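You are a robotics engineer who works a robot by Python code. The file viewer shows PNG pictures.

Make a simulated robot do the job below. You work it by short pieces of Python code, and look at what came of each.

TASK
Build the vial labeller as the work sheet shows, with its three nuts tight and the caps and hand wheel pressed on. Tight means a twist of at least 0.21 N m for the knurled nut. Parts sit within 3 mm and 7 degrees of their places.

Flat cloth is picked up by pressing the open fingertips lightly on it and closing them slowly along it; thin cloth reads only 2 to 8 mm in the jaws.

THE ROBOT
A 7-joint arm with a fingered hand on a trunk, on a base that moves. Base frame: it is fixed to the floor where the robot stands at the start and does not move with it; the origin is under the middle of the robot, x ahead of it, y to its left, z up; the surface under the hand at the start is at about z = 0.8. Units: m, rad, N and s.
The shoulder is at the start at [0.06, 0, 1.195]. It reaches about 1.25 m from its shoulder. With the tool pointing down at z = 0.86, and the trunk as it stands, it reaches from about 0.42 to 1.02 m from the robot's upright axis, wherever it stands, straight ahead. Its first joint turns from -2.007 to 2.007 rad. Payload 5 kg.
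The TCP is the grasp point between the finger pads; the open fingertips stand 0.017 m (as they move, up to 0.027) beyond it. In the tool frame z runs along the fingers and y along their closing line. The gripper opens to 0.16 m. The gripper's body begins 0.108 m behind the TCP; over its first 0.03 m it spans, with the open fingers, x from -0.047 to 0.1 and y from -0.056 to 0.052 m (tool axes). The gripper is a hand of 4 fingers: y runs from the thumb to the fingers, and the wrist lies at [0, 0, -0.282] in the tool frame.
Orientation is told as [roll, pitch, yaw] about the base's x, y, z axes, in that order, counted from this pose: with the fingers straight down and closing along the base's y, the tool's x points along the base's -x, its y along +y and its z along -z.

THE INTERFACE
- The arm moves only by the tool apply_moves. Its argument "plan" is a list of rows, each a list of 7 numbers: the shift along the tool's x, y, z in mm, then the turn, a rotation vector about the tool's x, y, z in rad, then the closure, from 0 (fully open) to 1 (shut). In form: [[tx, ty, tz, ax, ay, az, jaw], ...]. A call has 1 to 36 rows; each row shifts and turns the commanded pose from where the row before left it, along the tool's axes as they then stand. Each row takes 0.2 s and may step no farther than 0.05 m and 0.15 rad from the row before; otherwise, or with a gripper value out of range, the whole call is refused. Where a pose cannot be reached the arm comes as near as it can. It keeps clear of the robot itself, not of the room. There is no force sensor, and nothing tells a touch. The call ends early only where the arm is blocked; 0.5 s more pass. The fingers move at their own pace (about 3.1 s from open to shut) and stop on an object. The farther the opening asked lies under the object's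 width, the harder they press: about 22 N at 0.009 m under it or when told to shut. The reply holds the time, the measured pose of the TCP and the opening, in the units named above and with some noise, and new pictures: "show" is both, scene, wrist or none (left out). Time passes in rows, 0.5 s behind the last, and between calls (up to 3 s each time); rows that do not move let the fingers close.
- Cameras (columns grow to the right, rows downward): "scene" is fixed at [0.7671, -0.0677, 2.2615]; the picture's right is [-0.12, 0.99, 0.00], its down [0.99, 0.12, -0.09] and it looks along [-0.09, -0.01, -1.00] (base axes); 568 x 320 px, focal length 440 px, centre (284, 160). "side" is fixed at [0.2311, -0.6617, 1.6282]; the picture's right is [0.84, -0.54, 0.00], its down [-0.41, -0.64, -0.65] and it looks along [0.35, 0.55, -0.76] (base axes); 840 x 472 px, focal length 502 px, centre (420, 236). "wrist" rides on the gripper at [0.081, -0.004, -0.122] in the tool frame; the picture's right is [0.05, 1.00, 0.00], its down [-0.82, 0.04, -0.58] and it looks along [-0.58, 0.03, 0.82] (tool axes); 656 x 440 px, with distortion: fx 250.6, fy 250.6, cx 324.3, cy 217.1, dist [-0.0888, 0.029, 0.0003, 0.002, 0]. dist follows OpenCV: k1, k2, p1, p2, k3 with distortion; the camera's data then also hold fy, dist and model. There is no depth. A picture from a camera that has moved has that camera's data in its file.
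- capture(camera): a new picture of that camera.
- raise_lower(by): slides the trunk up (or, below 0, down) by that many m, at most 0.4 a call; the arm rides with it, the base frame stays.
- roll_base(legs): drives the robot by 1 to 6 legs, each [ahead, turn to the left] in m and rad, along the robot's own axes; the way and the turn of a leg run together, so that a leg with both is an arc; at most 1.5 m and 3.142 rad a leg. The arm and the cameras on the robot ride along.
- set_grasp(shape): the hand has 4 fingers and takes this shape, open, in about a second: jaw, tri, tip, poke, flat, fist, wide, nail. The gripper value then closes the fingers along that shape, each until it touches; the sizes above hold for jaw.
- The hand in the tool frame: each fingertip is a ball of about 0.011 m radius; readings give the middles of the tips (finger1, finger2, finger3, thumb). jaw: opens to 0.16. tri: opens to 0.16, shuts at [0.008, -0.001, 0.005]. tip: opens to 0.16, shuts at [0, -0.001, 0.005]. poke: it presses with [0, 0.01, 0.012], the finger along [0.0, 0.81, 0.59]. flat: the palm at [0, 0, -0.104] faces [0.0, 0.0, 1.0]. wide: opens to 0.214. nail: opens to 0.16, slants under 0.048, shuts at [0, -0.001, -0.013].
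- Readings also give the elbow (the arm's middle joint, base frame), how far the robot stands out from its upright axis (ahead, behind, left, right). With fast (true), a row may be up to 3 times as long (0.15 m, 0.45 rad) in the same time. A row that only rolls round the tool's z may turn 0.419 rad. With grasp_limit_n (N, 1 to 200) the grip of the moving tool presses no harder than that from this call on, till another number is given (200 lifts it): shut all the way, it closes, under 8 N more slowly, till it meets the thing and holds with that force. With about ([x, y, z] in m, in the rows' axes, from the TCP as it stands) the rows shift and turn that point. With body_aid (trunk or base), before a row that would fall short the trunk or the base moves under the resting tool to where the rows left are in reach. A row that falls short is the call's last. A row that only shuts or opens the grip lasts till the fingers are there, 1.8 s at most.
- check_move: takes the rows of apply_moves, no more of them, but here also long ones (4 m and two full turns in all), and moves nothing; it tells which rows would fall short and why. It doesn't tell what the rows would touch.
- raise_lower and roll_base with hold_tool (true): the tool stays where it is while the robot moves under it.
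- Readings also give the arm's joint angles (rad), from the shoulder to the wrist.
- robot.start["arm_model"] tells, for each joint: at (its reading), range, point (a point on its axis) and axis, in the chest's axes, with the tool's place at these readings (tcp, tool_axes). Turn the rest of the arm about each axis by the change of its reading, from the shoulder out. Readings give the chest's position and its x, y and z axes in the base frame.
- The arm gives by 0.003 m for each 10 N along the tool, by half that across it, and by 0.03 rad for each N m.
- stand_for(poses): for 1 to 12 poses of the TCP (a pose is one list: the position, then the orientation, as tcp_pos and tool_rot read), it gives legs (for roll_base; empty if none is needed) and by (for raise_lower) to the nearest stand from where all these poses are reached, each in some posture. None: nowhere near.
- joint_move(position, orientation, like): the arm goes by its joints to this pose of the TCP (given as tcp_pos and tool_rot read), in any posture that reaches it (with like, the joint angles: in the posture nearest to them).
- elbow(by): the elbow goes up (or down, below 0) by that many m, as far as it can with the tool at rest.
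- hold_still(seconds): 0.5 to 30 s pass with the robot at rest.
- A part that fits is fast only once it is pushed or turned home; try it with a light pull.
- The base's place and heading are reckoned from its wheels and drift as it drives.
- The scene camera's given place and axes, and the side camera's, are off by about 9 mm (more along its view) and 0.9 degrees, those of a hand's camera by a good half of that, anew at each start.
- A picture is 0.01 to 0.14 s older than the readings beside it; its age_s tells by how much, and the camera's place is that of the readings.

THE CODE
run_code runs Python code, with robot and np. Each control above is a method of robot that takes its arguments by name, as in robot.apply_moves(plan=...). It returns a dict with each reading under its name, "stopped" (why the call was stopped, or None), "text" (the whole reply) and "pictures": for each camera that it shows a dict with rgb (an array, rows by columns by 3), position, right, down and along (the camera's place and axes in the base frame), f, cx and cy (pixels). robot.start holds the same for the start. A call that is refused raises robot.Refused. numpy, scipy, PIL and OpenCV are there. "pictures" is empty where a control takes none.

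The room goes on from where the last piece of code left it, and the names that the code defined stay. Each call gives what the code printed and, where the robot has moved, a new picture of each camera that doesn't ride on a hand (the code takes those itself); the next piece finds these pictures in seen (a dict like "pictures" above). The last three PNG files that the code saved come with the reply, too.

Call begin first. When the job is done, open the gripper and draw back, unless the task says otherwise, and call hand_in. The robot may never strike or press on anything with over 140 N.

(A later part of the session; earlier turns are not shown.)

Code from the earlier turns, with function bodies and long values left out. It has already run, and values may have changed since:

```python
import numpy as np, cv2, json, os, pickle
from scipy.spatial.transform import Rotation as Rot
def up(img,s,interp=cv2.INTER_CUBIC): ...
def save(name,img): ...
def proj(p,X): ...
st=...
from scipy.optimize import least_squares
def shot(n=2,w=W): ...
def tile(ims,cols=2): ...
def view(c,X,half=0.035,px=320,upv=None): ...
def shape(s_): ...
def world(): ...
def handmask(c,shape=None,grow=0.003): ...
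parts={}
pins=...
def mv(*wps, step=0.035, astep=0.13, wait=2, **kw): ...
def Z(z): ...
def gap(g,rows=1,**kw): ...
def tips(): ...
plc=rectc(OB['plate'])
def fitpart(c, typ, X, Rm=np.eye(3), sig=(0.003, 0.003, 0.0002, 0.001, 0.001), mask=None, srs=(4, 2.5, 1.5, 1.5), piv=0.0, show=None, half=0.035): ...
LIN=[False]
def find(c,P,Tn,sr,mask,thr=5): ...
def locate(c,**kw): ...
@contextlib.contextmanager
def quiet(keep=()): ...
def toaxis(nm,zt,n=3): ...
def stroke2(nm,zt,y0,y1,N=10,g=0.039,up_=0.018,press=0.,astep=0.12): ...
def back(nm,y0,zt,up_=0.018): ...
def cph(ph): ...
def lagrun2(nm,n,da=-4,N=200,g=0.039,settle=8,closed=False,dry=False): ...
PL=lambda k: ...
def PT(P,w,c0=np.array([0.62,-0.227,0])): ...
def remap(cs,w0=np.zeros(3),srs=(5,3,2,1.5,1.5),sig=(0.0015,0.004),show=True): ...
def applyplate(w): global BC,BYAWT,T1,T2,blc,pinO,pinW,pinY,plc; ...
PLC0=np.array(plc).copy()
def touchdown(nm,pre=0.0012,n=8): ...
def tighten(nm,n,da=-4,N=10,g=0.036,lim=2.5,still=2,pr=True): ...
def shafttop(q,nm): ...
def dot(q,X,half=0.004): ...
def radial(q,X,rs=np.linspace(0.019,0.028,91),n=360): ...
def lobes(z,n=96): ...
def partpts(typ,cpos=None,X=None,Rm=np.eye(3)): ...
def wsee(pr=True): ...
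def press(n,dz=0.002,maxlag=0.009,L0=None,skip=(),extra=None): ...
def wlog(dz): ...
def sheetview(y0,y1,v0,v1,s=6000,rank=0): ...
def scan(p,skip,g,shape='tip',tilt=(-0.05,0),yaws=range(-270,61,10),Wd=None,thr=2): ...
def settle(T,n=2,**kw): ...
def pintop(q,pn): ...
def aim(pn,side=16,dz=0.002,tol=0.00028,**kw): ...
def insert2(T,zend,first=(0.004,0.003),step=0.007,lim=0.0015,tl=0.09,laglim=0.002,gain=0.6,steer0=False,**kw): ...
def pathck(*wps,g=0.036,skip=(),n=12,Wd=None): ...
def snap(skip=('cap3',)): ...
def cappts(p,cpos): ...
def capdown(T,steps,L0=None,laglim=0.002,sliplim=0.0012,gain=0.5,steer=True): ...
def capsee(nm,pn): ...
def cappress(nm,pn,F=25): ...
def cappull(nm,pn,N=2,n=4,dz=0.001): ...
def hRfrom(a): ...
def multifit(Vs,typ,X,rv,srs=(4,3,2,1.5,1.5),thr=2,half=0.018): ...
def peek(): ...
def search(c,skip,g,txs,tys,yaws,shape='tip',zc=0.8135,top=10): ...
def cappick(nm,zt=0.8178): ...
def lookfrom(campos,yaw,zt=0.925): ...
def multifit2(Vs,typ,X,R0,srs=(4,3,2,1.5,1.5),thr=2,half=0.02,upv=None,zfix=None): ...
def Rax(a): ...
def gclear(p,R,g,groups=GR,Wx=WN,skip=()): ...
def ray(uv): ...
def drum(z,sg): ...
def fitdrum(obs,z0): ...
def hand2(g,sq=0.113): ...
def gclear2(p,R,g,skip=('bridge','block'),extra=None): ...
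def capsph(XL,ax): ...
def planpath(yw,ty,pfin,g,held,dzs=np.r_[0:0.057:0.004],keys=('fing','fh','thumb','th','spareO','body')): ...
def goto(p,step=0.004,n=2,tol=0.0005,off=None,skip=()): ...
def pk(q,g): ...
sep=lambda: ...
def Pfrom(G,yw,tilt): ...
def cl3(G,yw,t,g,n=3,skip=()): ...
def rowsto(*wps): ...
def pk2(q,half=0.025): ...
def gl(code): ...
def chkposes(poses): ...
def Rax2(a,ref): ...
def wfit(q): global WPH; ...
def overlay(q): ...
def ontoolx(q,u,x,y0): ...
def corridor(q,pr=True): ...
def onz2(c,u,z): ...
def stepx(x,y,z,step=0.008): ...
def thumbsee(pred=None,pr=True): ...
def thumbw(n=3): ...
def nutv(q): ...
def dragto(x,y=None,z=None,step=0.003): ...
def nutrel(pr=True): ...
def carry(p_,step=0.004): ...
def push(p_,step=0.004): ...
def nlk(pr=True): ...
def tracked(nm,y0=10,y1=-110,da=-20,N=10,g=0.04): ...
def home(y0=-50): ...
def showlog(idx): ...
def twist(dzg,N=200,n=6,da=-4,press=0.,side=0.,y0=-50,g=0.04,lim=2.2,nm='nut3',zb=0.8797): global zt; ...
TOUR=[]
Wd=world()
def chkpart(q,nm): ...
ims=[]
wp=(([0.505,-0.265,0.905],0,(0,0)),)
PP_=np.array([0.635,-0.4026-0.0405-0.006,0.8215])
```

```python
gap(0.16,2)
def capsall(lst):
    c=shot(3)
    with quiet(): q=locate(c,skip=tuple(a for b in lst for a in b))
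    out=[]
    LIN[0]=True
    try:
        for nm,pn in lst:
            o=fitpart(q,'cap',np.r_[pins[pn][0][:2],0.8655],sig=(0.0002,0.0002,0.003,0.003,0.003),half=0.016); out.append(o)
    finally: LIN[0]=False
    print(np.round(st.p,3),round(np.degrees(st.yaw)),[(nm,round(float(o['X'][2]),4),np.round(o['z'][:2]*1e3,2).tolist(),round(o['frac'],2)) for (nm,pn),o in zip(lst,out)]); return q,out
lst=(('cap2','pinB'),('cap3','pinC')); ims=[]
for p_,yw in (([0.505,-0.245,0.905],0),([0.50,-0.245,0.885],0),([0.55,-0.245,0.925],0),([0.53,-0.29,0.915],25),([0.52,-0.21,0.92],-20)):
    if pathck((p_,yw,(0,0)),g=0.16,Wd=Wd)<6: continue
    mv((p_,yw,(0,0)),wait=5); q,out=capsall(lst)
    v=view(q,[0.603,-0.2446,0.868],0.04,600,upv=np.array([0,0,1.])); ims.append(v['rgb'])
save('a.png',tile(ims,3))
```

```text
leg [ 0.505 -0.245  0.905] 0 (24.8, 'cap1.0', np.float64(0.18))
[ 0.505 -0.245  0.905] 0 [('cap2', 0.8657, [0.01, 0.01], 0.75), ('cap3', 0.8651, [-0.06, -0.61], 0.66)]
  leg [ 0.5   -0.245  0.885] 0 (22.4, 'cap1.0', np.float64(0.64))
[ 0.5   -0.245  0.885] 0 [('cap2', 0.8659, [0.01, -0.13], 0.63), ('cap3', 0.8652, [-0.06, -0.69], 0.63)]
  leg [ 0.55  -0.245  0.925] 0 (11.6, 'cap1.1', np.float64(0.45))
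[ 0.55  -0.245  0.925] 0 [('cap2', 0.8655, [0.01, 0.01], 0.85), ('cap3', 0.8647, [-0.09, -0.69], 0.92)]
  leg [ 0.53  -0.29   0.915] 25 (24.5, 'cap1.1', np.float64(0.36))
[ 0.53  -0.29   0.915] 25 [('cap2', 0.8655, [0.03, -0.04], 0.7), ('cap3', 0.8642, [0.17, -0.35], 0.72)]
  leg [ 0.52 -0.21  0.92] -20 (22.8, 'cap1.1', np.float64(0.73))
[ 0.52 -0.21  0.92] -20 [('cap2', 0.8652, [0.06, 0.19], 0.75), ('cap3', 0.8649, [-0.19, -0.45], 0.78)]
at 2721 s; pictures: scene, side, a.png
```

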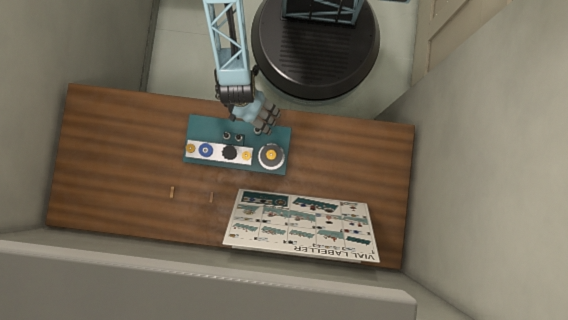

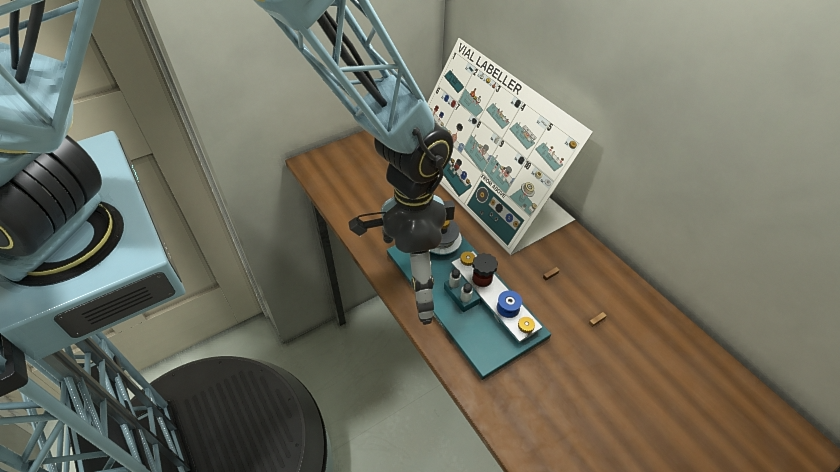

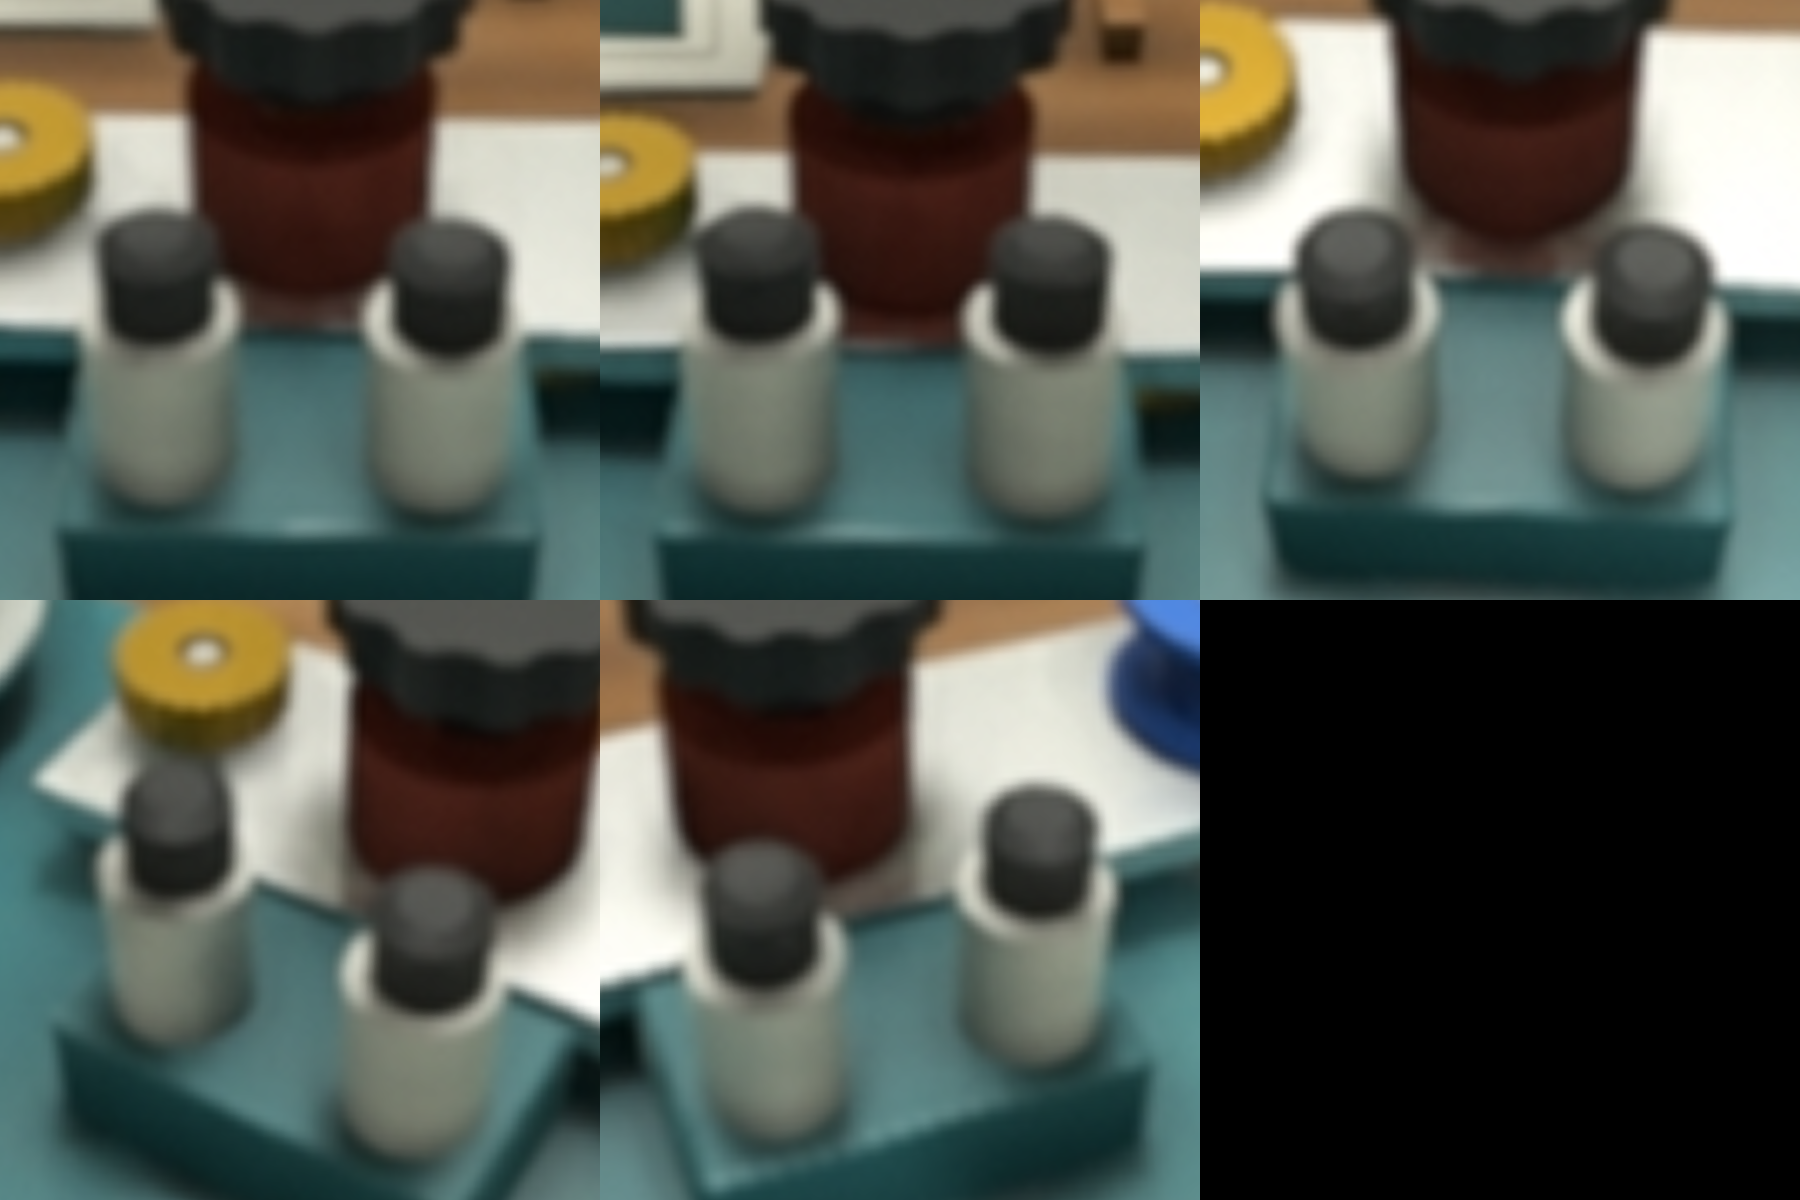

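```python
print(len(st.shots)); H=[]
LIN[0]=True
try:
    for c_ in st.shots[-900:]:
        if 'P' not in c_: continue
        X=np.r_[pins['pinC'][0][:2],0.872]; d=X-c_['position']
        if np.linalg.norm(d)>0.22 or d@c_['along']<0.05: continue
        u=proj(c_,X[None])[0]
        if not(30<u[0]<626 and 30<u[1]<390): continue
        H.append(c_)
    print(len(H),[c_['id'] for c_ in H])
finally: LIN[0]=False
```

```text
1649
350 [749, 750, 751, 752, 753, 754, 755, 756, 757, 758, 766, 767, 768, 769, 770, 771, 772, 773, 774, 775, 776, 777, 778, 779, 780, 792, 793, 795, 796, 797, 798, 799, 800, 801, 802, 803, 804, 805, 806, 807, 808, 809, 810, 811, 812, 813, 814, 815, 816, 817, 818, 819, 820, 821, 822, 823, 824, 825, 826, 827, 828, 829, 830, 831, 832, 836, 837, 838, 839, 840, 841, 842, 843, 844, 845, 846, 847, 848, 849, 850, 851, 852, 853, 854, 855, 856, 857, 858, 859, 860, 861, 862, 863, 864, 865, 866, 867, 868, 869, 870, 871, 872, 873, 874, 875, 876, 877, 878, 879, 887, 888, 889, 890, 891, 892, 893, 894, 895, 896, 897, 898, 899, 900, 901, 902, 903, 904, 905, 907, 908, 909, 910, 912, 913, 914, 915, 916, 917, 918, 919, 920, 921, 922, 923, 924, 925, 926, 927, 928, 937, 938, 939, 940, 941, 942, 943, 944, 945, 946, 947, 948, 949, 950, 951, 952, 953, 954, 970, 971, 972, 973, 974, 975, 976, 977, 978, 979, 980, 981, 982, 983, 984, 985, 986, 987, 988, 989, 990, 991, 992, 993, 994, 995, 996, 997, 998, 999, 1000, 1001, 1002, 1003, 1004, 1016, 1017, 1018, 1019, 1020, 1021, 1022, 1023, 1024, 1025, 1026, 1027, 1028, 1029, 1030, 1031, 1033, 1034, 1035, 1036, 1037, 1038, 1039, 1040, 1041, 1042, 1043, 1044, 1045, 1046, 1047, 1048, 1049, 1050, 1051, 1052, 1053, 1054, 1055, 1056, 1057, 1058, 1059, 1060, 1061, 1062, 1063, 1064, 1065, 1066, 1093, 1094, 1095, 1096, 1097, 1098, 1099, 1100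, 1101, 1102, 1103, 1105, 1106, 1107, 1117, 1118, 1119, 1120, 1121, 1122, 1123, 1124, 1125, 1126, 1127, 1128, 1129, 1130, 1131, 1170, 1171, 1172, 1173, 1174, 1175, 1176, 1177, 1178, 1179, 1180, 1181, 1182, 1183, 1184, 1185, 1186, 1187, 1188, 1189, 1190, 1191, 1192, 1193, 1194, 1195, 1196, 1197, 1198, 1199, 1200, 1201, 1202, 1203, 1204, 1205, 1206, 1207, 1208, 1209, 1210, 1395, 1396, 1398, 1400, 1401, 1403, 1405, 1407, 1409, 1411, 1413, 1415, 1416, 1417, 1418, 1424, 1425, 1426, 1432, 1433, 1434, 1440, 1441, 1442, 1443, 1639, 1640, 1646]
at 2721 s; pictures: none, as the robot has not moved
```

```python
LIN[0]=True
try:
    for c_ in H[::4]:
        if c_['id']<800: continue
        try:
            with quiet(): q=locate(c_,skip=('cap3','pinC','cap1','cap2','reel','roll','disc','nut3'))
            o=fitpart(q,'cap',np.r_[pins['pinC'][0][:2],0.8655],sig=(0.0002,0.0002,0.003,0.003,0.003),half=0.016)
            if o['frac']>0.45 and o['n']>40: print(c_['id'],np.round(q['P'],3),'z %.4f'%o['X'][2],np.round(o['z'][:2]*1e3,2),'frac %.2f'%o['frac'])
        except Exception as e: print(c_['id'],e)
finally: LIN[0]=False
```

```text
995 [ 0.603 -0.262  0.918] z 0.8659 [ 0.18 -0.18] frac 0.80
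1018 [ 0.57  -0.168  0.901] z 0.8649 [-0.24 -0.28] frac 0.79
1022 [ 0.571 -0.167  0.895] z 0.8648 [-0.3  -0.31] frac 0.76
1026 [ 0.571 -0.167  0.895] z 0.8648 [-0.31 -0.3 ] frac 0.77
1030 [ 0.571 -0.167  0.891] z 0.8647 [-0.3  -0.38] frac 0.71
1035 [ 0.572 -0.169  0.882] z 0.8649 [-0.26 -0.36] frac 0.73
1039 [ 0.572 -0.169  0.918] z 0.8651 [-0.33 -0.48] frac 0.82
1043 [ 0.571 -0.167  0.895] z 0.8650 [-0.3  -0.42] frac 0.79
1047 [ 0.571 -0.166  0.893] z 0.8650 [-0.29 -0.38] frac 0.77
1051 [ 0.571 -0.171  0.908] z 0.8651 [-0.37 -0.57] frac 0.82
1055 [ 0.572 -0.168  0.885] z 0.8650 [-0.27 -0.36] frac 0.81
1059 [ 0.571 -0.17   0.908] z 0.8650 [-0.37 -0.59] frac 0.83
1063 [ 0.572 -0.169  0.885] z 0.8650 [-0.34 -0.49] frac 0.80
1106 [ 0.641 -0.269  0.934] z 0.8666 [-0.25  0.11] frac 0.57
1119 [ 0.628 -0.243  0.894] z 0.8655 [-0.33 -0.43] frac 0.61
1123 [ 0.629 -0.243  0.858] z 0.8656 [-0.41 -0.65] frac 0.48
1127 [ 0.627 -0.243  0.858] z 0.8650 [-0.43 -0.49] frac 0.47
1131 [ 0.62  -0.244  0.907] z 0.8652 [-0.3  -0.69] frac 0.66
1205 [ 0.605 -0.266  0.909] z 0.8669 [ 0.14 -0.17] frac 0.80
1398 [ 0.648 -0.114  0.899] z 0.8650 [-0.13 -0.04] frac 0.77
1405 [ 0.648 -0.113  0.899] z 0.8648 [ 0.11 -0.02] frac 0.74
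1413 [ 0.648 -0.113  0.897] z 0.8648 [ 0.02 -0.05] frac 0.73
1418 [ 0.648 -0.115  0.896] z 0.8648 [-0.08 -0.08] frac 0.73
1432 [ 0.648 -0.114  0.896] z 0.8648 [-0.   -0.08] frac 0.73
1441 [ 0.648 -0.114  0.895] z 0.8646 [-0.02 -0.06] frac 0.77
1640 [ 0.6   -0.329  0.935] z 0.8629 [-0.03 -0.07] frac 0.56
at 2721 s; pictures: none, as the robot has not moved
```

```python
mv(([0.53,-0.25,0.95],-30,(0,0)),wait=1); shape('tip'); gap(0.026,2)
Wd=world(); PC=pins['pinC'][0]; print(PC)
scan(np.r_[PC[:2],0.884],('cap3.0','cap3.1','pinC','cap3','rol2','rol2.0'),0.026,tilt=(0,0),Wd=Wd,thr=0)
idx=[i for i,r in enumerate(st.log) if np.linalg.norm(np.array(r['tcp_pos'][:2])-PC[:2])<0.005 and 0.87<r['tcp_pos'][2]<0.92 and r['time_s']>1400]
showlog(idx[-48:])
```

```text
[ 0.6025 -0.2636  0.8739]
   [(-210, 0.2, 'cap2.0'), (-150, 0.9, 'cap2.0'), (-140, 5.1, 'cap2.0'), (-130, 2.3, 'blue.0'), (-120, 2.3, 'blue.0'), (-110, 0.1, 'wheel.1'), (-30, 0.4, 'nut3.0'), (50, 4.7, 'cap1.0'), (60, 5.3, 'wheel.1')]
1065 1554.9 z 0.8866 yaw 50.19 rp [0.055, -0.006] gap 0.0189 f2 [ 0.3 18.2  5.2] th [  0.6 -21.4   4.4] sp 96.0 
1066 1556.0 z 0.8785 yaw 50.19 rp [0.055, -0.004] gap 0.0191 f2 [ 0.9 18.4  6.5] th [  0.4 -21.    3.7] sp 96.0 
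1067 1557.1 z 0.8717 yaw 50.19 rp [0.055, -0.004] gap 0.0191 f2 [ 0.9 18.4  6.5] th [  0.4 -21.    3.7] sp 96.0 
1143 1673.2 z 0.9146 yaw -137.85 rp [-0.006, -0.004] gap 0.0144 f2 [ 0.3 16.4  5.9] th [ -0.3 -18.    3. ] sp 100.0 
1145 1675.4 z 0.8999 yaw -137.85 rp [0.001, 0.005] gap 0.0144 f2 [ 0.3 16.4  5.9] th [ -0.3 -18.    3. ] sp 100.0 
1146 1676.3 z 0.8961 yaw -137.85 rp [0.001, 0.005] gap 0.0144 f2 [ 0.3 16.4  5.9] th [ -0.3 -18.    3. ] sp 100.0 
1147 1677.2 z 0.8936 yaw -137.85 rp [0.001, 0.003] gap 0.0144 f2 [ 0.3 16.4  5.9] th [ -0.3 -18.    3. ] sp 100.0 
1148 1678.1 z 0.8908 yaw -137.85 rp [0.001, 0.005] gap 0.0143 f2 [ 0.3 16.4  5.9] th [ -0.3 -18.    3. ] sp 100.0 
1149 1679.1 z 0.8906 yaw -137.85 rp [0.001, 0.003] gap 0.0143 f2 [ 0.3 16.4  5.9] th [ -0.3 -18.    3. ] sp 100.0 
1150 1680.0 z 0.8878 yaw -137.85 rp [0.001, 0.005] gap 0.0143 f2 [ 0.3 16.4  5.9] th [ -0.3 -18.    3. ] sp 100.0 
1151 1680.9 z 0.8862 yaw -137.85 rp [0.001, 0.003] gap 0.0143 f2 [ 0.3 16.4  5.9] th [ -0.3 -18.    3. ] sp 100.0 
1152 1681.6 z 0.8843 yaw -137.85 rp [0.001, 0.005] gap 0.0145 f2 [ 0.3 16.4  5.9] th [ -0.3 -18.    3. ] sp 100.0 
1153 1682.3 z 0.8839 yaw -137.85 rp [0.001, 0.005] gap 0.0146 f2 [ 0.3 16.4  5.9] th [ -0.3 -18.    3. ] sp 100.0 
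1154 1683.0 z 0.8830 yaw -137.85 rp [0.001, 0.005] gap 0.0146 f2 [ 0.3 16.4  5.9] th [ -0.3 -18.    3. ] sp 100.0 
1155 1683.5 z 0.8835 yaw -137.85 rp [0.001, 0.005] gap 0.0146 f2 [ 0.3 16.4  5.9] th [ -0.3 -18.    3. ] sp 100.0 
1156 1685.2 z 0.8810 yaw -137.85 rp [0.001, 0.003] gap 0.0259 f2 [ 0.7 22.4  5.7] th [ -0.4 -25.9   3.7] sp 123.0 
1157 1686.6 z 0.9131 yaw -137.85 rp [0.001, 0.005] gap 0.0271 f2 [ 0.7 22.4  5.7] th [  0.8 -25.4   3.8] sp 124.0 
1161 1691.8 z 0.9048 yaw -137.85 rp [0.001, 0.005] gap 0.0 f2 [-0.7  8.5  5.7] th [-0.5 -8.1  3.4] sp 94.0 
1162 1692.7 z 0.9028 yaw -137.85 rp [0.001, 0.003] gap 0.0 f2 [-0.7  8.5  5.7] th [-0.5 -8.1  3.4] sp 94.0 
1163 1693.4 z 0.8981 yaw -137.85 rp [0.001, 0.003] gap 0.0 f2 [-0.7  8.5  5.7] th [-0.5 -8.1  3.4] sp 94.0 
1164 1694.1 z 0.8970 yaw -137.85 rp [0.001, 0.005] gap 0.0 f2 [-0.6  7.7  5.4] th [-0.5 -8.1  3.4] sp 94.0 
1165 1695.2 z 0.8959 yaw -137.85 rp [0.002, 0.003] gap 0.0 f2 [ 0.2 10.1  5.9] th [-0.5 -9.7  3.6] sp 109.0 
1166 1696.0 z 0.8959 yaw -137.91 rp [0.003, 0.003] gap 0.0 f2 [ 0.2 10.1  5.9] th [-0.5 -9.7  3.6] sp 115.0 
1167 1696.9 z 0.8938 yaw -137.91 rp [0.001, 0.003] gap 0.0 f2 [ 0.2 10.1  5.9] th [-0.5 -9.7  3.6] sp 115.0 
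1168 1697.6 z 0.8935 yaw -137.91 rp [0.001, 0.003] gap 0.0 f2 [ 0.2 10.1  5.9] th [ 0.2 -8.7  4.1] sp 115.0 
1169 1698.3 z 0.8933 yaw -137.80 rp [0.003, 0.003] gap 0.0 f2 [ 0.2 10.1  5.9] th [ 0.2 -8.7  4.1] sp 115.0 
1170 1699.0 z 0.8913 yaw -137.91 rp [0.003, 0.003] gap 0.0 f2 [ 0.4 11.2  6.7] th [ 0.  -8.4  2.7] sp 115.0 
1171 1700.7 z 0.9181 yaw -137.91 rp [-0.004, 0.005] gap 0.0 f2 [-0.5  8.3  5.5] th [-0.1 -8.7  4.2] sp 111.0 
1172 1701.8 z 0.9179 yaw -137.91 rp [-0.004, 0.005] gap 0.0248 f2 [ 0.8 23.4  5.4] th [  0.8 -25.3   3.9] sp 125.0 
1174 1704.0 z 0.9072 yaw -137.91 rp [-0.004, 0.005] gap 0.0251 f2 [ 0.8 23.4  5.4] th [  0.  -25.8   3.4] sp 125.0 
1175 1705.5 z 0.8850 yaw -137.91 rp [-0.004, 0.003] gap 0.0251 f2 [ 0.8 23.4  5.4] th [  0.  -25.8   3.4] sp 125.0 
1176 1707.0 z 0.8852 yaw -137.91 rp [-0.004, 0.003] gap 0.0111 f2 [-0.5 16.1  7.3] th [  0.  -18.5   3.7] sp 118.0 
1177 1707.7 z 0.8854 yaw -137.91 rp [-0.004, 0.003] gap 0.0107 f2 [-0.5 16.1  7.3] th [  0.  -18.5   3.7] sp 116.0 
1178 1708.4 z 0.8876 yaw -137.91 rp [-0.004, 0.003] gap 0.0106 f2 [-0.5 16.1  7.3] th [  0.  -18.5   3.7] sp 116.0 
1179 1709.5 z 0.8887 yaw -137.91 rp [-0.004, 0.005] gap 0.0099 f2 [ 0.1 14.7  6.8] th [ -0.4 -18.7   4.5] sp 118.0 
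1180 1710.3 z 0.8897 yaw -137.91 rp [-0.004, 0.005] gap 0.0096 f2 [ 0.7 13.5  5.9] th [ -0.4 -18.7   4.5] sp 114.0 
1181 1711.7 z 0.8896 yaw -137.91 rp [-0.004, 0.005] gap 0.0269 f2 [-0.4 22.9  6.3] th [ -0.2 -26.1   4.3] sp 124.0 
1182 1713.2 z 0.9192 yaw -137.91 rp [-0.004, 0.005] gap 0.0269 f2 [-0.4 22.9  6.3] th [ -0.2 -26.1   4.3] sp 125.0 
1183 1713.6 z 0.9191 yaw -137.91 rp [-0.004, 0.003] gap 0.0278 f2 [ 0.2 24.3  6.6] th [ -0.2 -26.1   4.3] sp 125.0 
1423 2064.0 z 0.9173 yaw -138.03 rp [-0.002, 0.0] gap 0.0256 f2 [ 0.2 23.8  6.1] th [  0.4 -24.8   4. ] sp 125.0 
1425 2066.2 z 0.9082 yaw -138.03 rp [-0.002, 0.0] gap 0.0256 f2 [ 0.2 23.8  6.1] th [  0.4 -24.8   4. ] sp 125.0 
1426 2067.9 z 0.8832 yaw -138.03 rp [-0.002, 0.0] gap 0.0256 f2 [ 0.2 23.8  6.1] th [  0.4 -24.8   4. ] sp 125.0 
1427 2069.5 z 0.8834 yaw -138.03 rp [-0.002, 0.0] gap 0.0111 f2 [ 0.4 15.7  6.6] th [  0.2 -18.8   3.9] sp 113.0 
1428 2070.2 z 0.8834 yaw -138.03 rp [-0.002, 0.0] gap 0.0107 f2 [ 0.9 15.8  6.8] th [  0.2 -18.8   3.9] sp 111.0 
1429 2070.9 z 0.8844 yaw -138.03 rp [-0.002, 0.0] gap 0.0106 f2 [ 0.9 15.8  6.8] th [  0.2 -18.8   3.9] sp 111.0 
1430 2072.7 z 0.8848 yaw -138.03 rp [-0.002, 0.0] gap 0.0255 f2 [-0.4 22.   7.1] th [  0.5 -25.3   5.1] sp 125.0 
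1431 2074.2 z 0.9180 yaw -138.03 rp [-0.002, 0.0] gap 0.0255 f2 [-0.4 22.   7.1] th [  0.5 -25.3   5.1] sp 125.0 
1432 2075.0 z 0.9179 yaw -138.03 rp [-0.002, 0.0] gap 0.038 f2 [-0.2 29.6  5.9] th [  0.  -30.8   3.7] sp 125.0
at 2727 s; pictures: scene, side
```

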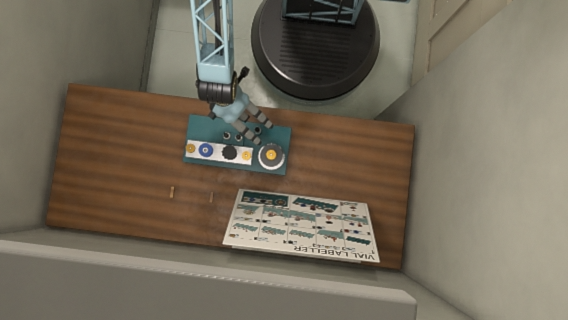

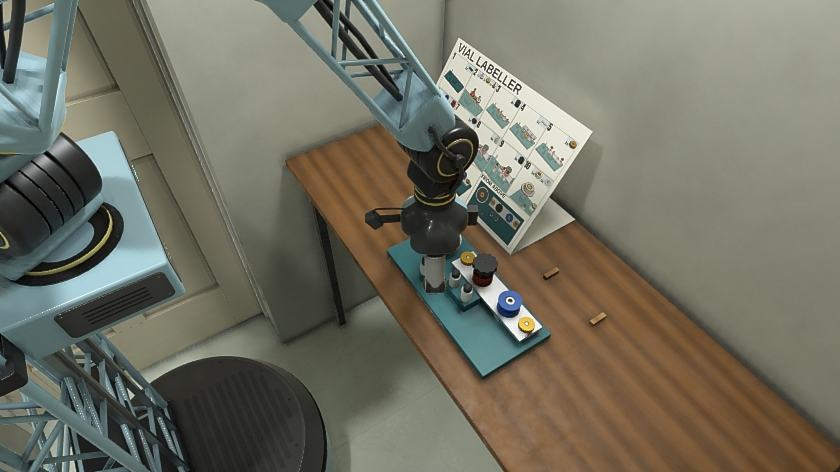

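```python
print(pathck(([0.58,-0.26,0.95],-90),(np.r_[PC[:2],0.95],-138),(np.r_[PC[:2],0.915],-138),g=0.026,Wd=Wd))
mv(([0.58,-0.26,0.95],-90),(np.r_[PC[:2],0.95],-138),(np.r_[PC[:2],0.918],-138,None,0.015),wait=3)
q,o=capsee('cap3','pinC')
ims=cappull('cap3','pinC')
q,o=capsee('cap3','pinC')
save('a.png',tile(ims+[o['img']],3))
```

```text
leg [ 0.58 -0.26  0.95] -90 (41.8, 'wheel.1', np.float64(0.45))
  leg [ 0.602 -0.264  0.95 ] -138 (41.8, 'wheel.1', np.float64(0.0))
  leg [ 0.602 -0.264  0.915] -138 (21.4, 'wheel.1', np.float64(1.0))
21.4
cap3 bottom z 0.8666 xy off [ 0.21 -0.23] med 0.13 frac 0.78
  off [-0.44 -0.42 -0.05]
gap 0.0136 [[30.1, 114.7, -8.2], [0.0, 16.0, 5.5], [-29.6, 119.0, -8.9], [-0.2, -18.5, 3.9]]
  tcp 0.8841 lag 0.00 cap bottom 0.8660 frac 0.50 gap 0.0136
  tcp 0.8849 lag -0.12 cap bottom 0.8662 frac 0.50 gap 0.0135
  tcp 0.8854 lag -0.63 cap bottom 0.8662 frac 0.43 gap 0.0137
  tcp 0.8865 lag -0.52 cap bottom 0.8659 frac 0.42 gap 0.0129
  tcp 0.8877 lag -0.33 cap bottom 0.8660 frac 0.35 gap 0.0128
cap3 bottom z 0.8664 xy off [ 0.12 -0.18] med 0.18 frac 0.81
at 2742 s; pictures: scene, side, a.png
```

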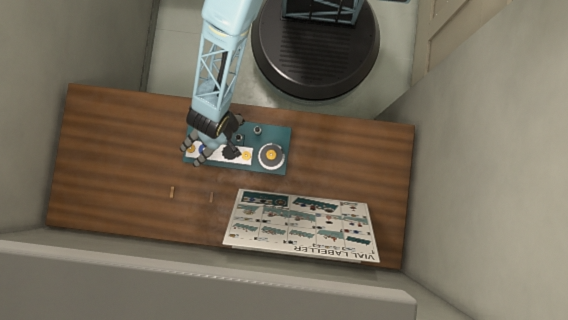

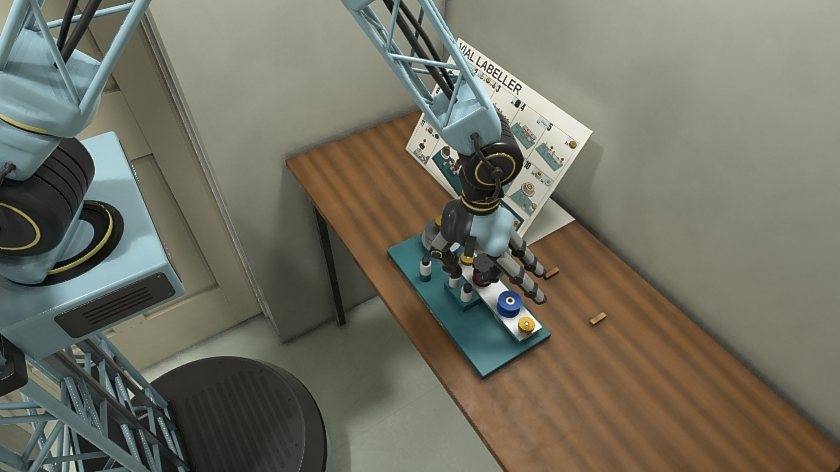

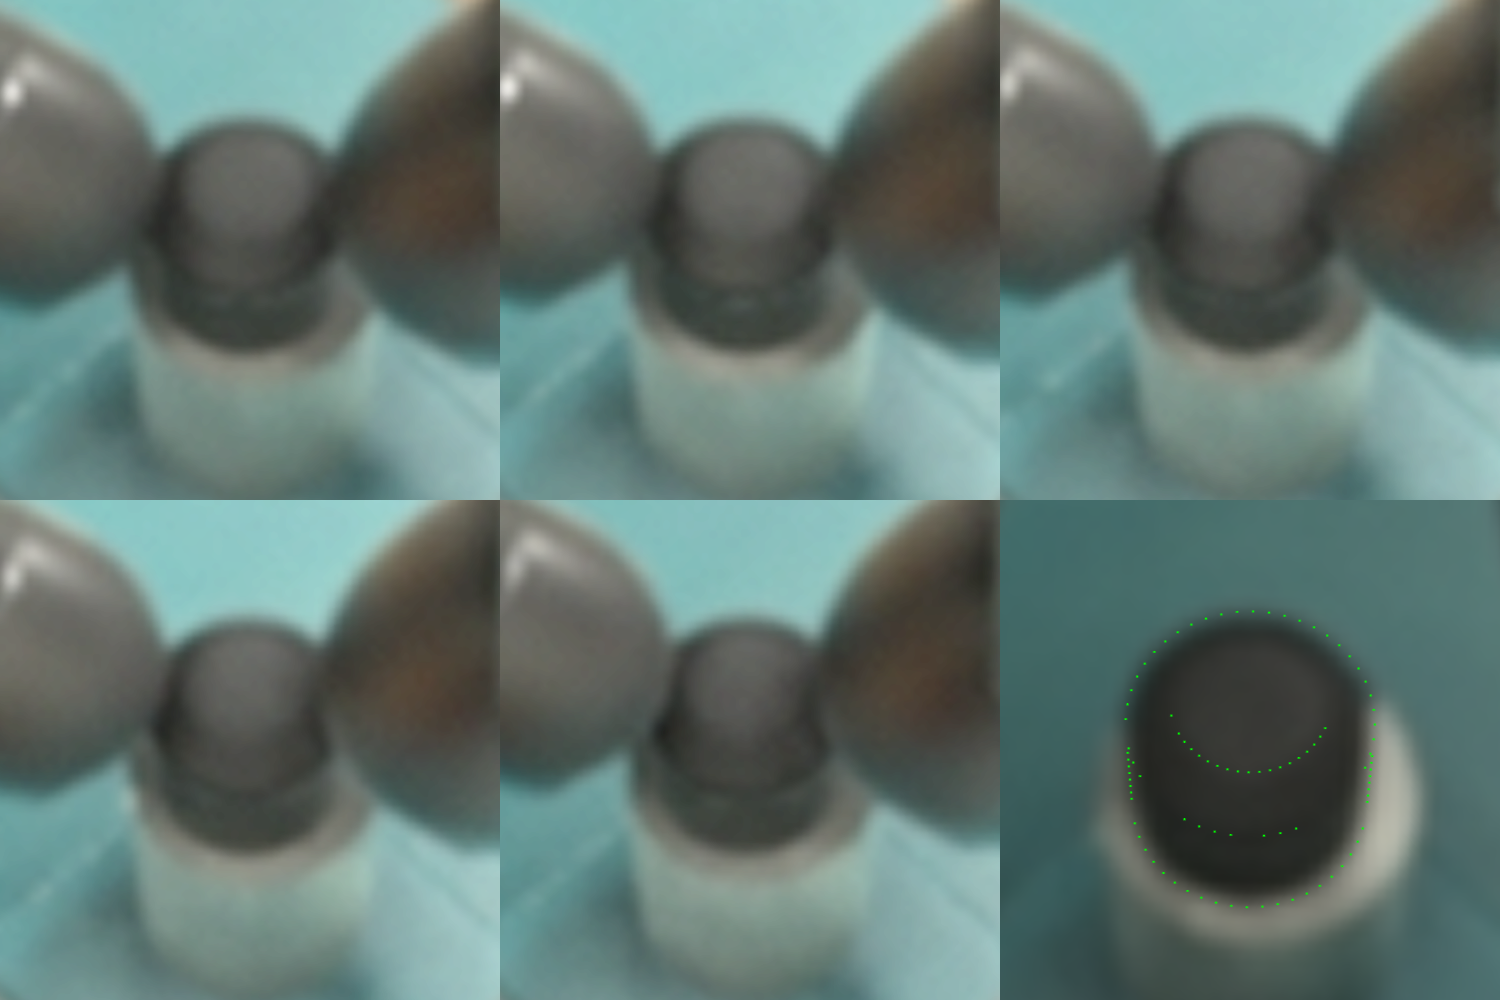

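```python
def jointfit(cs,typ,X0,sig=(0.002,0.002,0.002,0.1,0.1),piv=0.006,srs=(2.5,1.5,1.5)):
    z=np.zeros(5); sg=np.array(sig); pv=np.array([0,0,piv]); X0=np.array(X0); MS=[handmask(c,grow=0.0015) for c in cs]
    def T_(z):
        R2=Rot.from_rotvec([z[3],z[4],0]).as_matrix(); return X0+z[:3]+pv-R2@pv,R2
    for sr in srs:
        X2,R2=T_(z); E=[]
        for c,m in zip(cs,MS):
            P,Tn=partpts(typ,c['position'],X2,R2); e,n,ok=find(c,X2+P@R2.T,Tn@R2.T,sr,m,thr=3); E.append((P[ok],e[ok],n[ok]))
        def res(z):
            X2,R2=T_(z); r=np.concatenate([((proj(c,X2+P@R2.T)-e)*n).sum(1) for c,(P,e,n) in zip(cs,E)])
            return np.r_[np.sign(r)*np.sqrt(2*0.09*(np.sqrt(1+r*r/0.09)-1))/0.6,z/sg]
        s_=least_squares(res,z,x_scale=1e-3); z=s_.x
    return z,np.sqrt(np.diag(np.linalg.inv(s_.jac.T@s_.jac)))
cs=[]
for c_ in st.shots[-22:]:
    if 'P' in c_ and c_['P'][2]>0.884 and not (abs(c_['P'][0]-0.6025)<0.005 and c_['P'][2]<0.9):
        with quiet(): cs.append(locate(c_,skip=('cap1','cap2','cap3','pinA','pinB','pinC')))
print(len(cs))
LIN[0]=True
try:
    for nm,pn in (('cap1','pinA'),('cap2','pinB'),('cap3','pinC')):
        X0=np.r_[pins[pn][0][:2],0.8657]
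        use=[c for c in cs if (X0-c['position'])@c['along']>0.05 and np.all(np.abs(proj(c,X0[None])[0]-[328,220])<[300,180])]
        z,sd=jointfit(use,'cap',X0); print(nm,len(use),'d mm',np.round(z[:3]*1e3,2),'lean deg',np.round(np.degrees(z[3:]),1),'sd',np.round(np.degrees(sd[3:]),1))
finally: LIN[0]=False
```

```text
16
cap1 16 d mm [-0.1   0.   -0.38] lean deg [0.3 0.5] sd [0.2 0.3]
cap2 16 d mm [-0.05 -0.03 -0.14] lean deg [0.5 0.1] sd [0.2 0.3]
cap3 16 d mm [-0.16 -0.79 -0.79] lean deg [ 0.2 -0.8] sd [0.3 0.3]
at 2742 s; pictures: none, as the robot has not moved
```

```python
ims=cappress('cap3','pinC',F=28)
mv(wait=3); q,o=capsee('cap3','pinC')
save('a.png',tile(ims+[o['img']],4))
```

```text
[[29.7, 110.4, -2.6], [-0.2, 8.9, 5.5], [-30.7, 116.2, -6.7], [0.3, -8.2, 3.5]]
  off [-0.18  2.01  0.11]
  off [ 0.06  0.44 -0.11]
tcp z 0.8966 lag 0.72 (~2 N) lat [-0.5  2.1] tips z [5.5 4.7] y [ 8.9 -8.4] 
tcp z 0.8956 lag 1.72 (~6 N) lat [-0.1  1.7] tips z [5.8 4.2] y [ 9.5 -9.2] 
tcp z 0.8949 lag 3.06 (~10 N) lat [0.6 1.3] tips z [5.8 4.2] y [ 9.5 -9.2] 
tcp z 0.8933 lag 3.41 (~11 N) lat [0.5 1.7] tips z [5.8 4.2] y [ 9.5 -9.2] 
tcp z 0.8928 lag 4.88 (~16 N) lat [0.2 1.8] tips z [5.8 3.6] y [ 9.5 -8.1] 
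tcp z 0.8925 lag 6.61 (~22 N) lat [0.3 1.8] tips z [5.8 3.6] y [ 9.5 -8.1] 
tcp z 0.8920 lag 8.15 (~27 N) lat [0.3 1.8] tips z [5.8 3.2] y [ 9.5 -8.2] 
tcp z 0.8917 lag 9.80 (~33 N) lat [0.2 2. ] tips z [6.  3.2] y [11.1 -8.2] 
cap3 bottom z 0.8664 xy off [ 0.22 -0.27] med 0.13 frac 0.81
at 2757 s; pictures: scene, side, a.png
```

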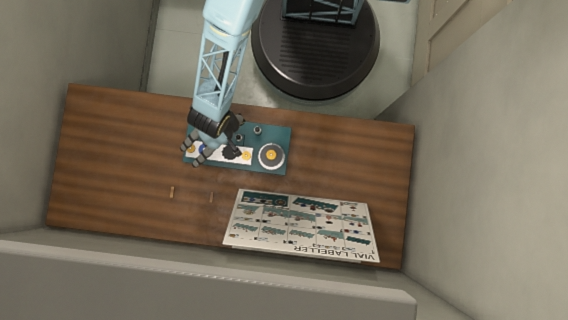

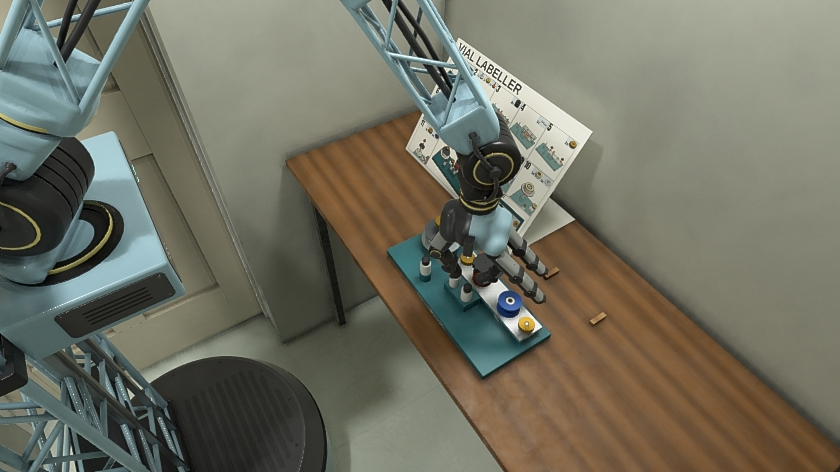

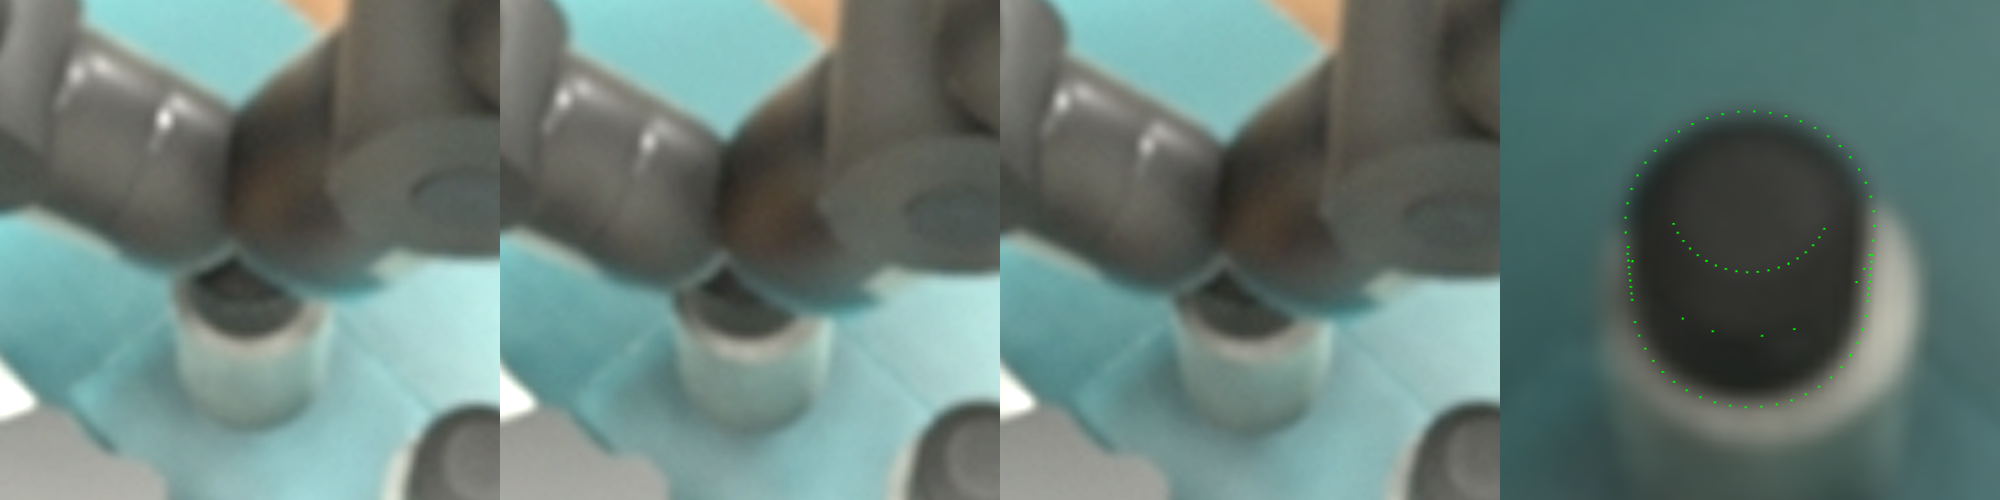

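```python
mv((Z(0.97),None,None,0.02),wait=1); shape('jaw'); gap(0.005,2,grasp_limit_n=10)
PP_=np.array([0.635,-0.4026-0.0405-0.008,0.8225])
print(pathck(([0.61,-0.47,0.97],-200),([0.635,-0.47,0.90],-270),(PP_,-270,(0,0.08)),g=0.005,skip=('table',),Wd=Wd))
print(chkposes([([0.61,-0.47,0.97],-200,(0,0)),([0.635,-0.47,0.90],-270,(0,0)),(PP_,-270,(0,0.08)),(PP_+[0,0.02,0],-270,(0,0.08))]))
mv(([0.61,-0.47,0.97],-200),([0.635,-0.47,0.90],-270),([0.635,-0.46,0.84],-270,(0,0.08),0.015),wait=4)
c=shot(3); q=locate(c); print(st.r['stopped'],tips(),q['P'],[np.round(q['P']+q['R']@np.array(t)/1e3,4) for t in tips()])
save('a.png',up(c['rgb'],2))
```

```text
leg [ 0.61 -0.47  0.97] -200 (61.3, 'wheel.1', np.float64(0.0))
  leg [ 0.635 -0.47   0.9  ] -270 (54.6, 'nut1.0', np.float64(1.0))
  leg [ 0.635 -0.451  0.822] -270 (7.4, 'plate', np.float64(1.0))
7.4
every row is in reach
locate: n 206 med px 0.32 true-cmd mm [-2.05  1.87  0.57] rot [  1.8  -3.4 -12.4] vs blend [-0.22 -0.01  0.05] sd [0.24 0.36 0.39]
None [[30.3, 13.6, 6.3], [-0.7, 13.2, 5.4], [-30.4, 14.0, 5.6], [0.2, -15.7, 3.8]] [ 0.633  -0.4581  0.8406] [array([ 0.619 , -0.4887,  0.8366]), array([ 0.6198, -0.4577,  0.8351]), array([ 0.6194, -0.4281,  0.8326]), array([ 0.6487, -0.4588,  0.8368])]
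at 2768 s; pictures: scene, side, a.png
```

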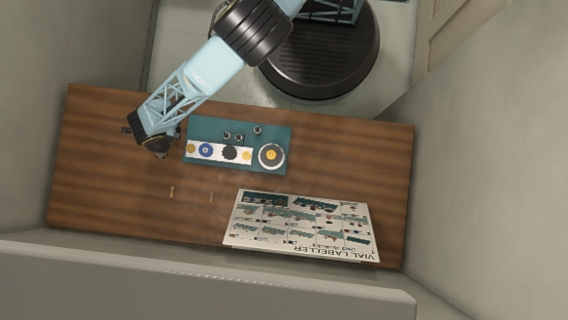

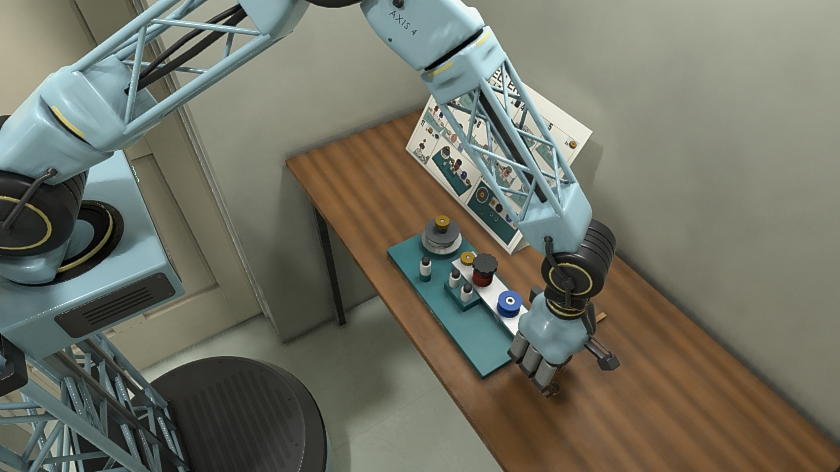

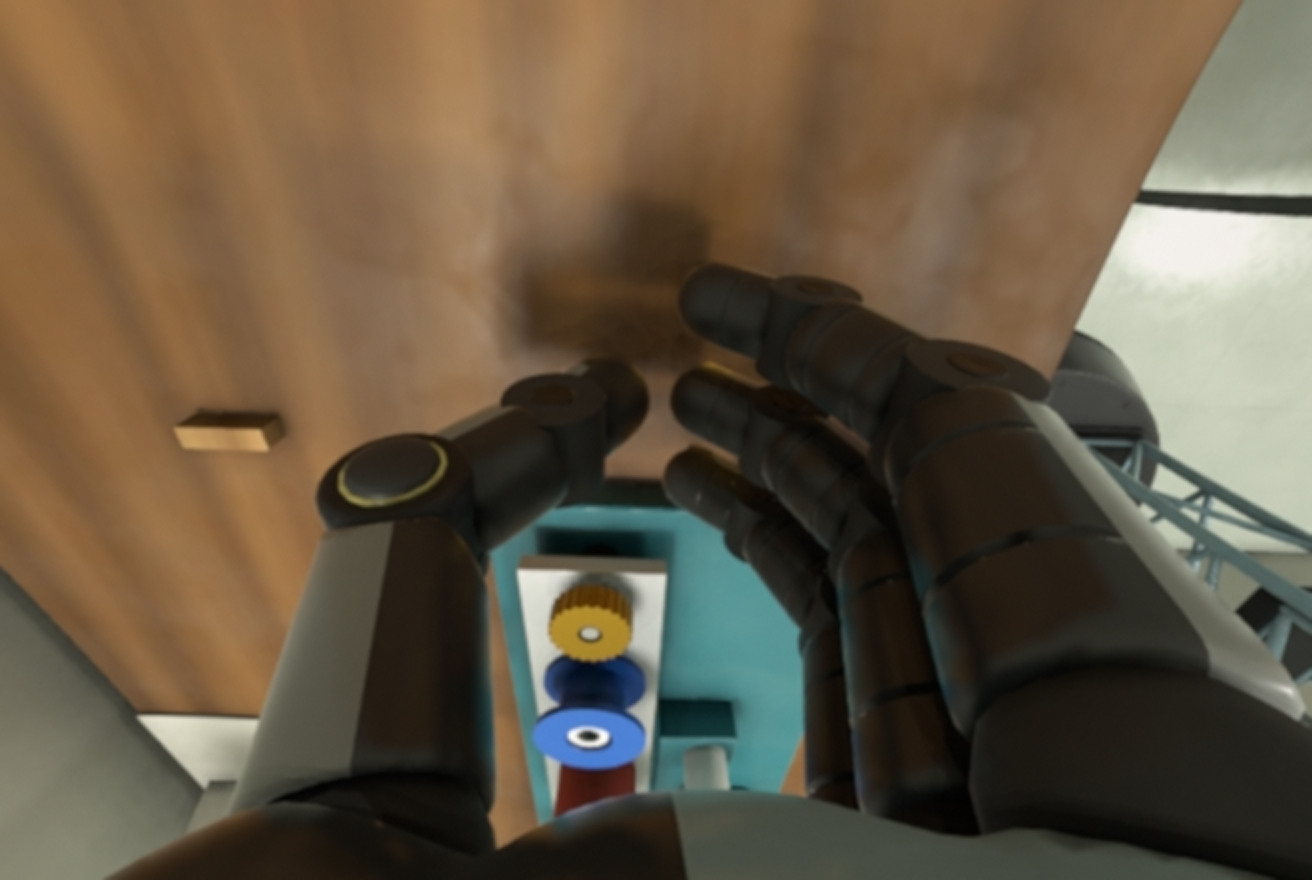

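```python
mv(([0.638,-0.45,0.8205],None,None,0.006),wait=4)
def plshift(w0=np.zeros(3)):
    c=shot(3)
    with quiet(): z=remap([c],w0=w0,show=False)
    m=np.array(st.r['tcp_pos'])-st.p
    print('cmd y %.4f meas-cmd'%st.p[1],np.round(m*1e3,1),'plate',np.round(z[:3]*1e3,1),'f3',tips()[2],st.r['stopped'] or ''); return z[:3],m
w,m0=plshift(); w00=w.copy()
mv(([0.638,-0.446,0.8205],None,None,0.002),wait=2); w,m=plshift(w)
for i in range(10):
    mv((st.p+[0,0.0015,0],None,None,0.0015),wait=2); w,m=plshift(w)
    if st.r['stopped'] or (m-m0)[1]<-0.0062 or w[1]-w00[1]>0.0046 or abs((m-m0)[2])>0.003: break
```

```text
cmd y -0.4500 meas-cmd [-2.1  2.4  2.4] plate [-0.1 -0.2  4.3] f3 [-30.4, 14.0, 5.6] 
cmd y -0.4460 meas-cmd [-2.2  3.3 -0.1] plate [-0.5 -0.6  3.2] f3 [-30.4, 14.0, 5.6] 
cmd y -0.4445 meas-cmd [-2.4  0.6  0.3] plate [-0.6 -0.4  3.4] f3 [-30.4, 14.0, 5.6] 
cmd y -0.4430 meas-cmd [-2.9  0.5  0.2] plate [-0.4 -0.2  3.8] f3 [-30.4, 14.0, 5.6] 
cmd y -0.4415 meas-cmd [-3.2 -0.7  0.2] plate [-0.3  0.2  3.5] f3 [-30.4, 14.0, 5.6] 
cmd y -0.4400 meas-cmd [-3.5 -0.4  2.4] plate [-0.5  1.6  2.8] f3 [-30.2, 13.0, 7.1] 
cmd y -0.4385 meas-cmd [-3.7 -1.6  2.1] plate [-0.4  1.5  3. ] f3 [-29.8, 13.7, 6.5] 
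cmd y -0.4370 meas-cmd [-3.6 -2.9  2.3] plate [-0.5  1.9  3.3] f3 [-29.8, 13.7, 6.5] 
cmd y -0.4355 meas-cmd [-0.9 -4.9  0.6] plate [0.7 2.1 2.9] f3 [-29.8, 13.7, 6.5]
at 2776 s; pictures: scene, side
```

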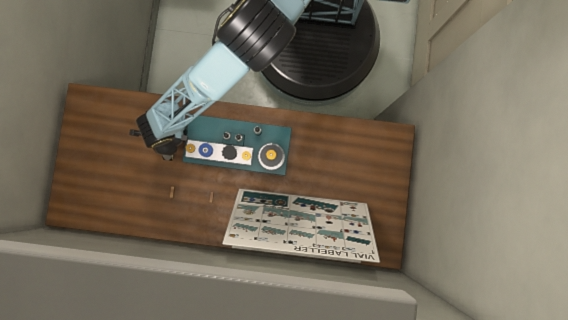

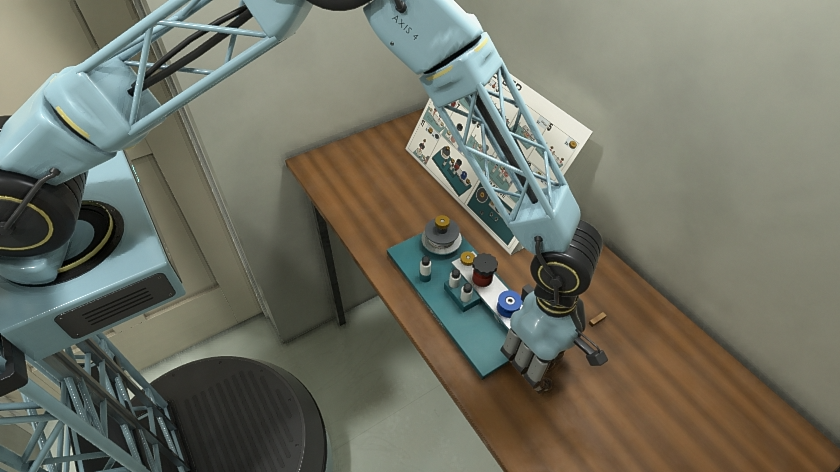

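```python
mv(([0.638,-0.452,0.8215],None,None,0.003),wait=4); w,m=plshift()
mv(([0.635,-0.46,0.84],None,None,0.006),wait=4); w,m=plshift()
c=shot(3); q=locate(c); save('a.png',up(c['rgb'],2))
```

```text
cmd y -0.4520 meas-cmd [-2.1  0.8 -0.3] plate [-0.2 -0.1  2.3] f3 [-29.8, 13.7, 6.5] 
cmd y -0.4600 meas-cmd [-2.8  1.4  0. ] plate [0.6 0.2 2.8] f3 [-29.3, 12.8, 6.3] 
locate: n 209 med px 0.31 true-cmd mm [-2.74  0.98 -0.22] rot [  1.3  -1.5 -12. ] vs blend [-0.92 -0.24 -0.18] sd [0.24 0.36 0.38]
at 2780 s; pictures: scene, side, a.png
```

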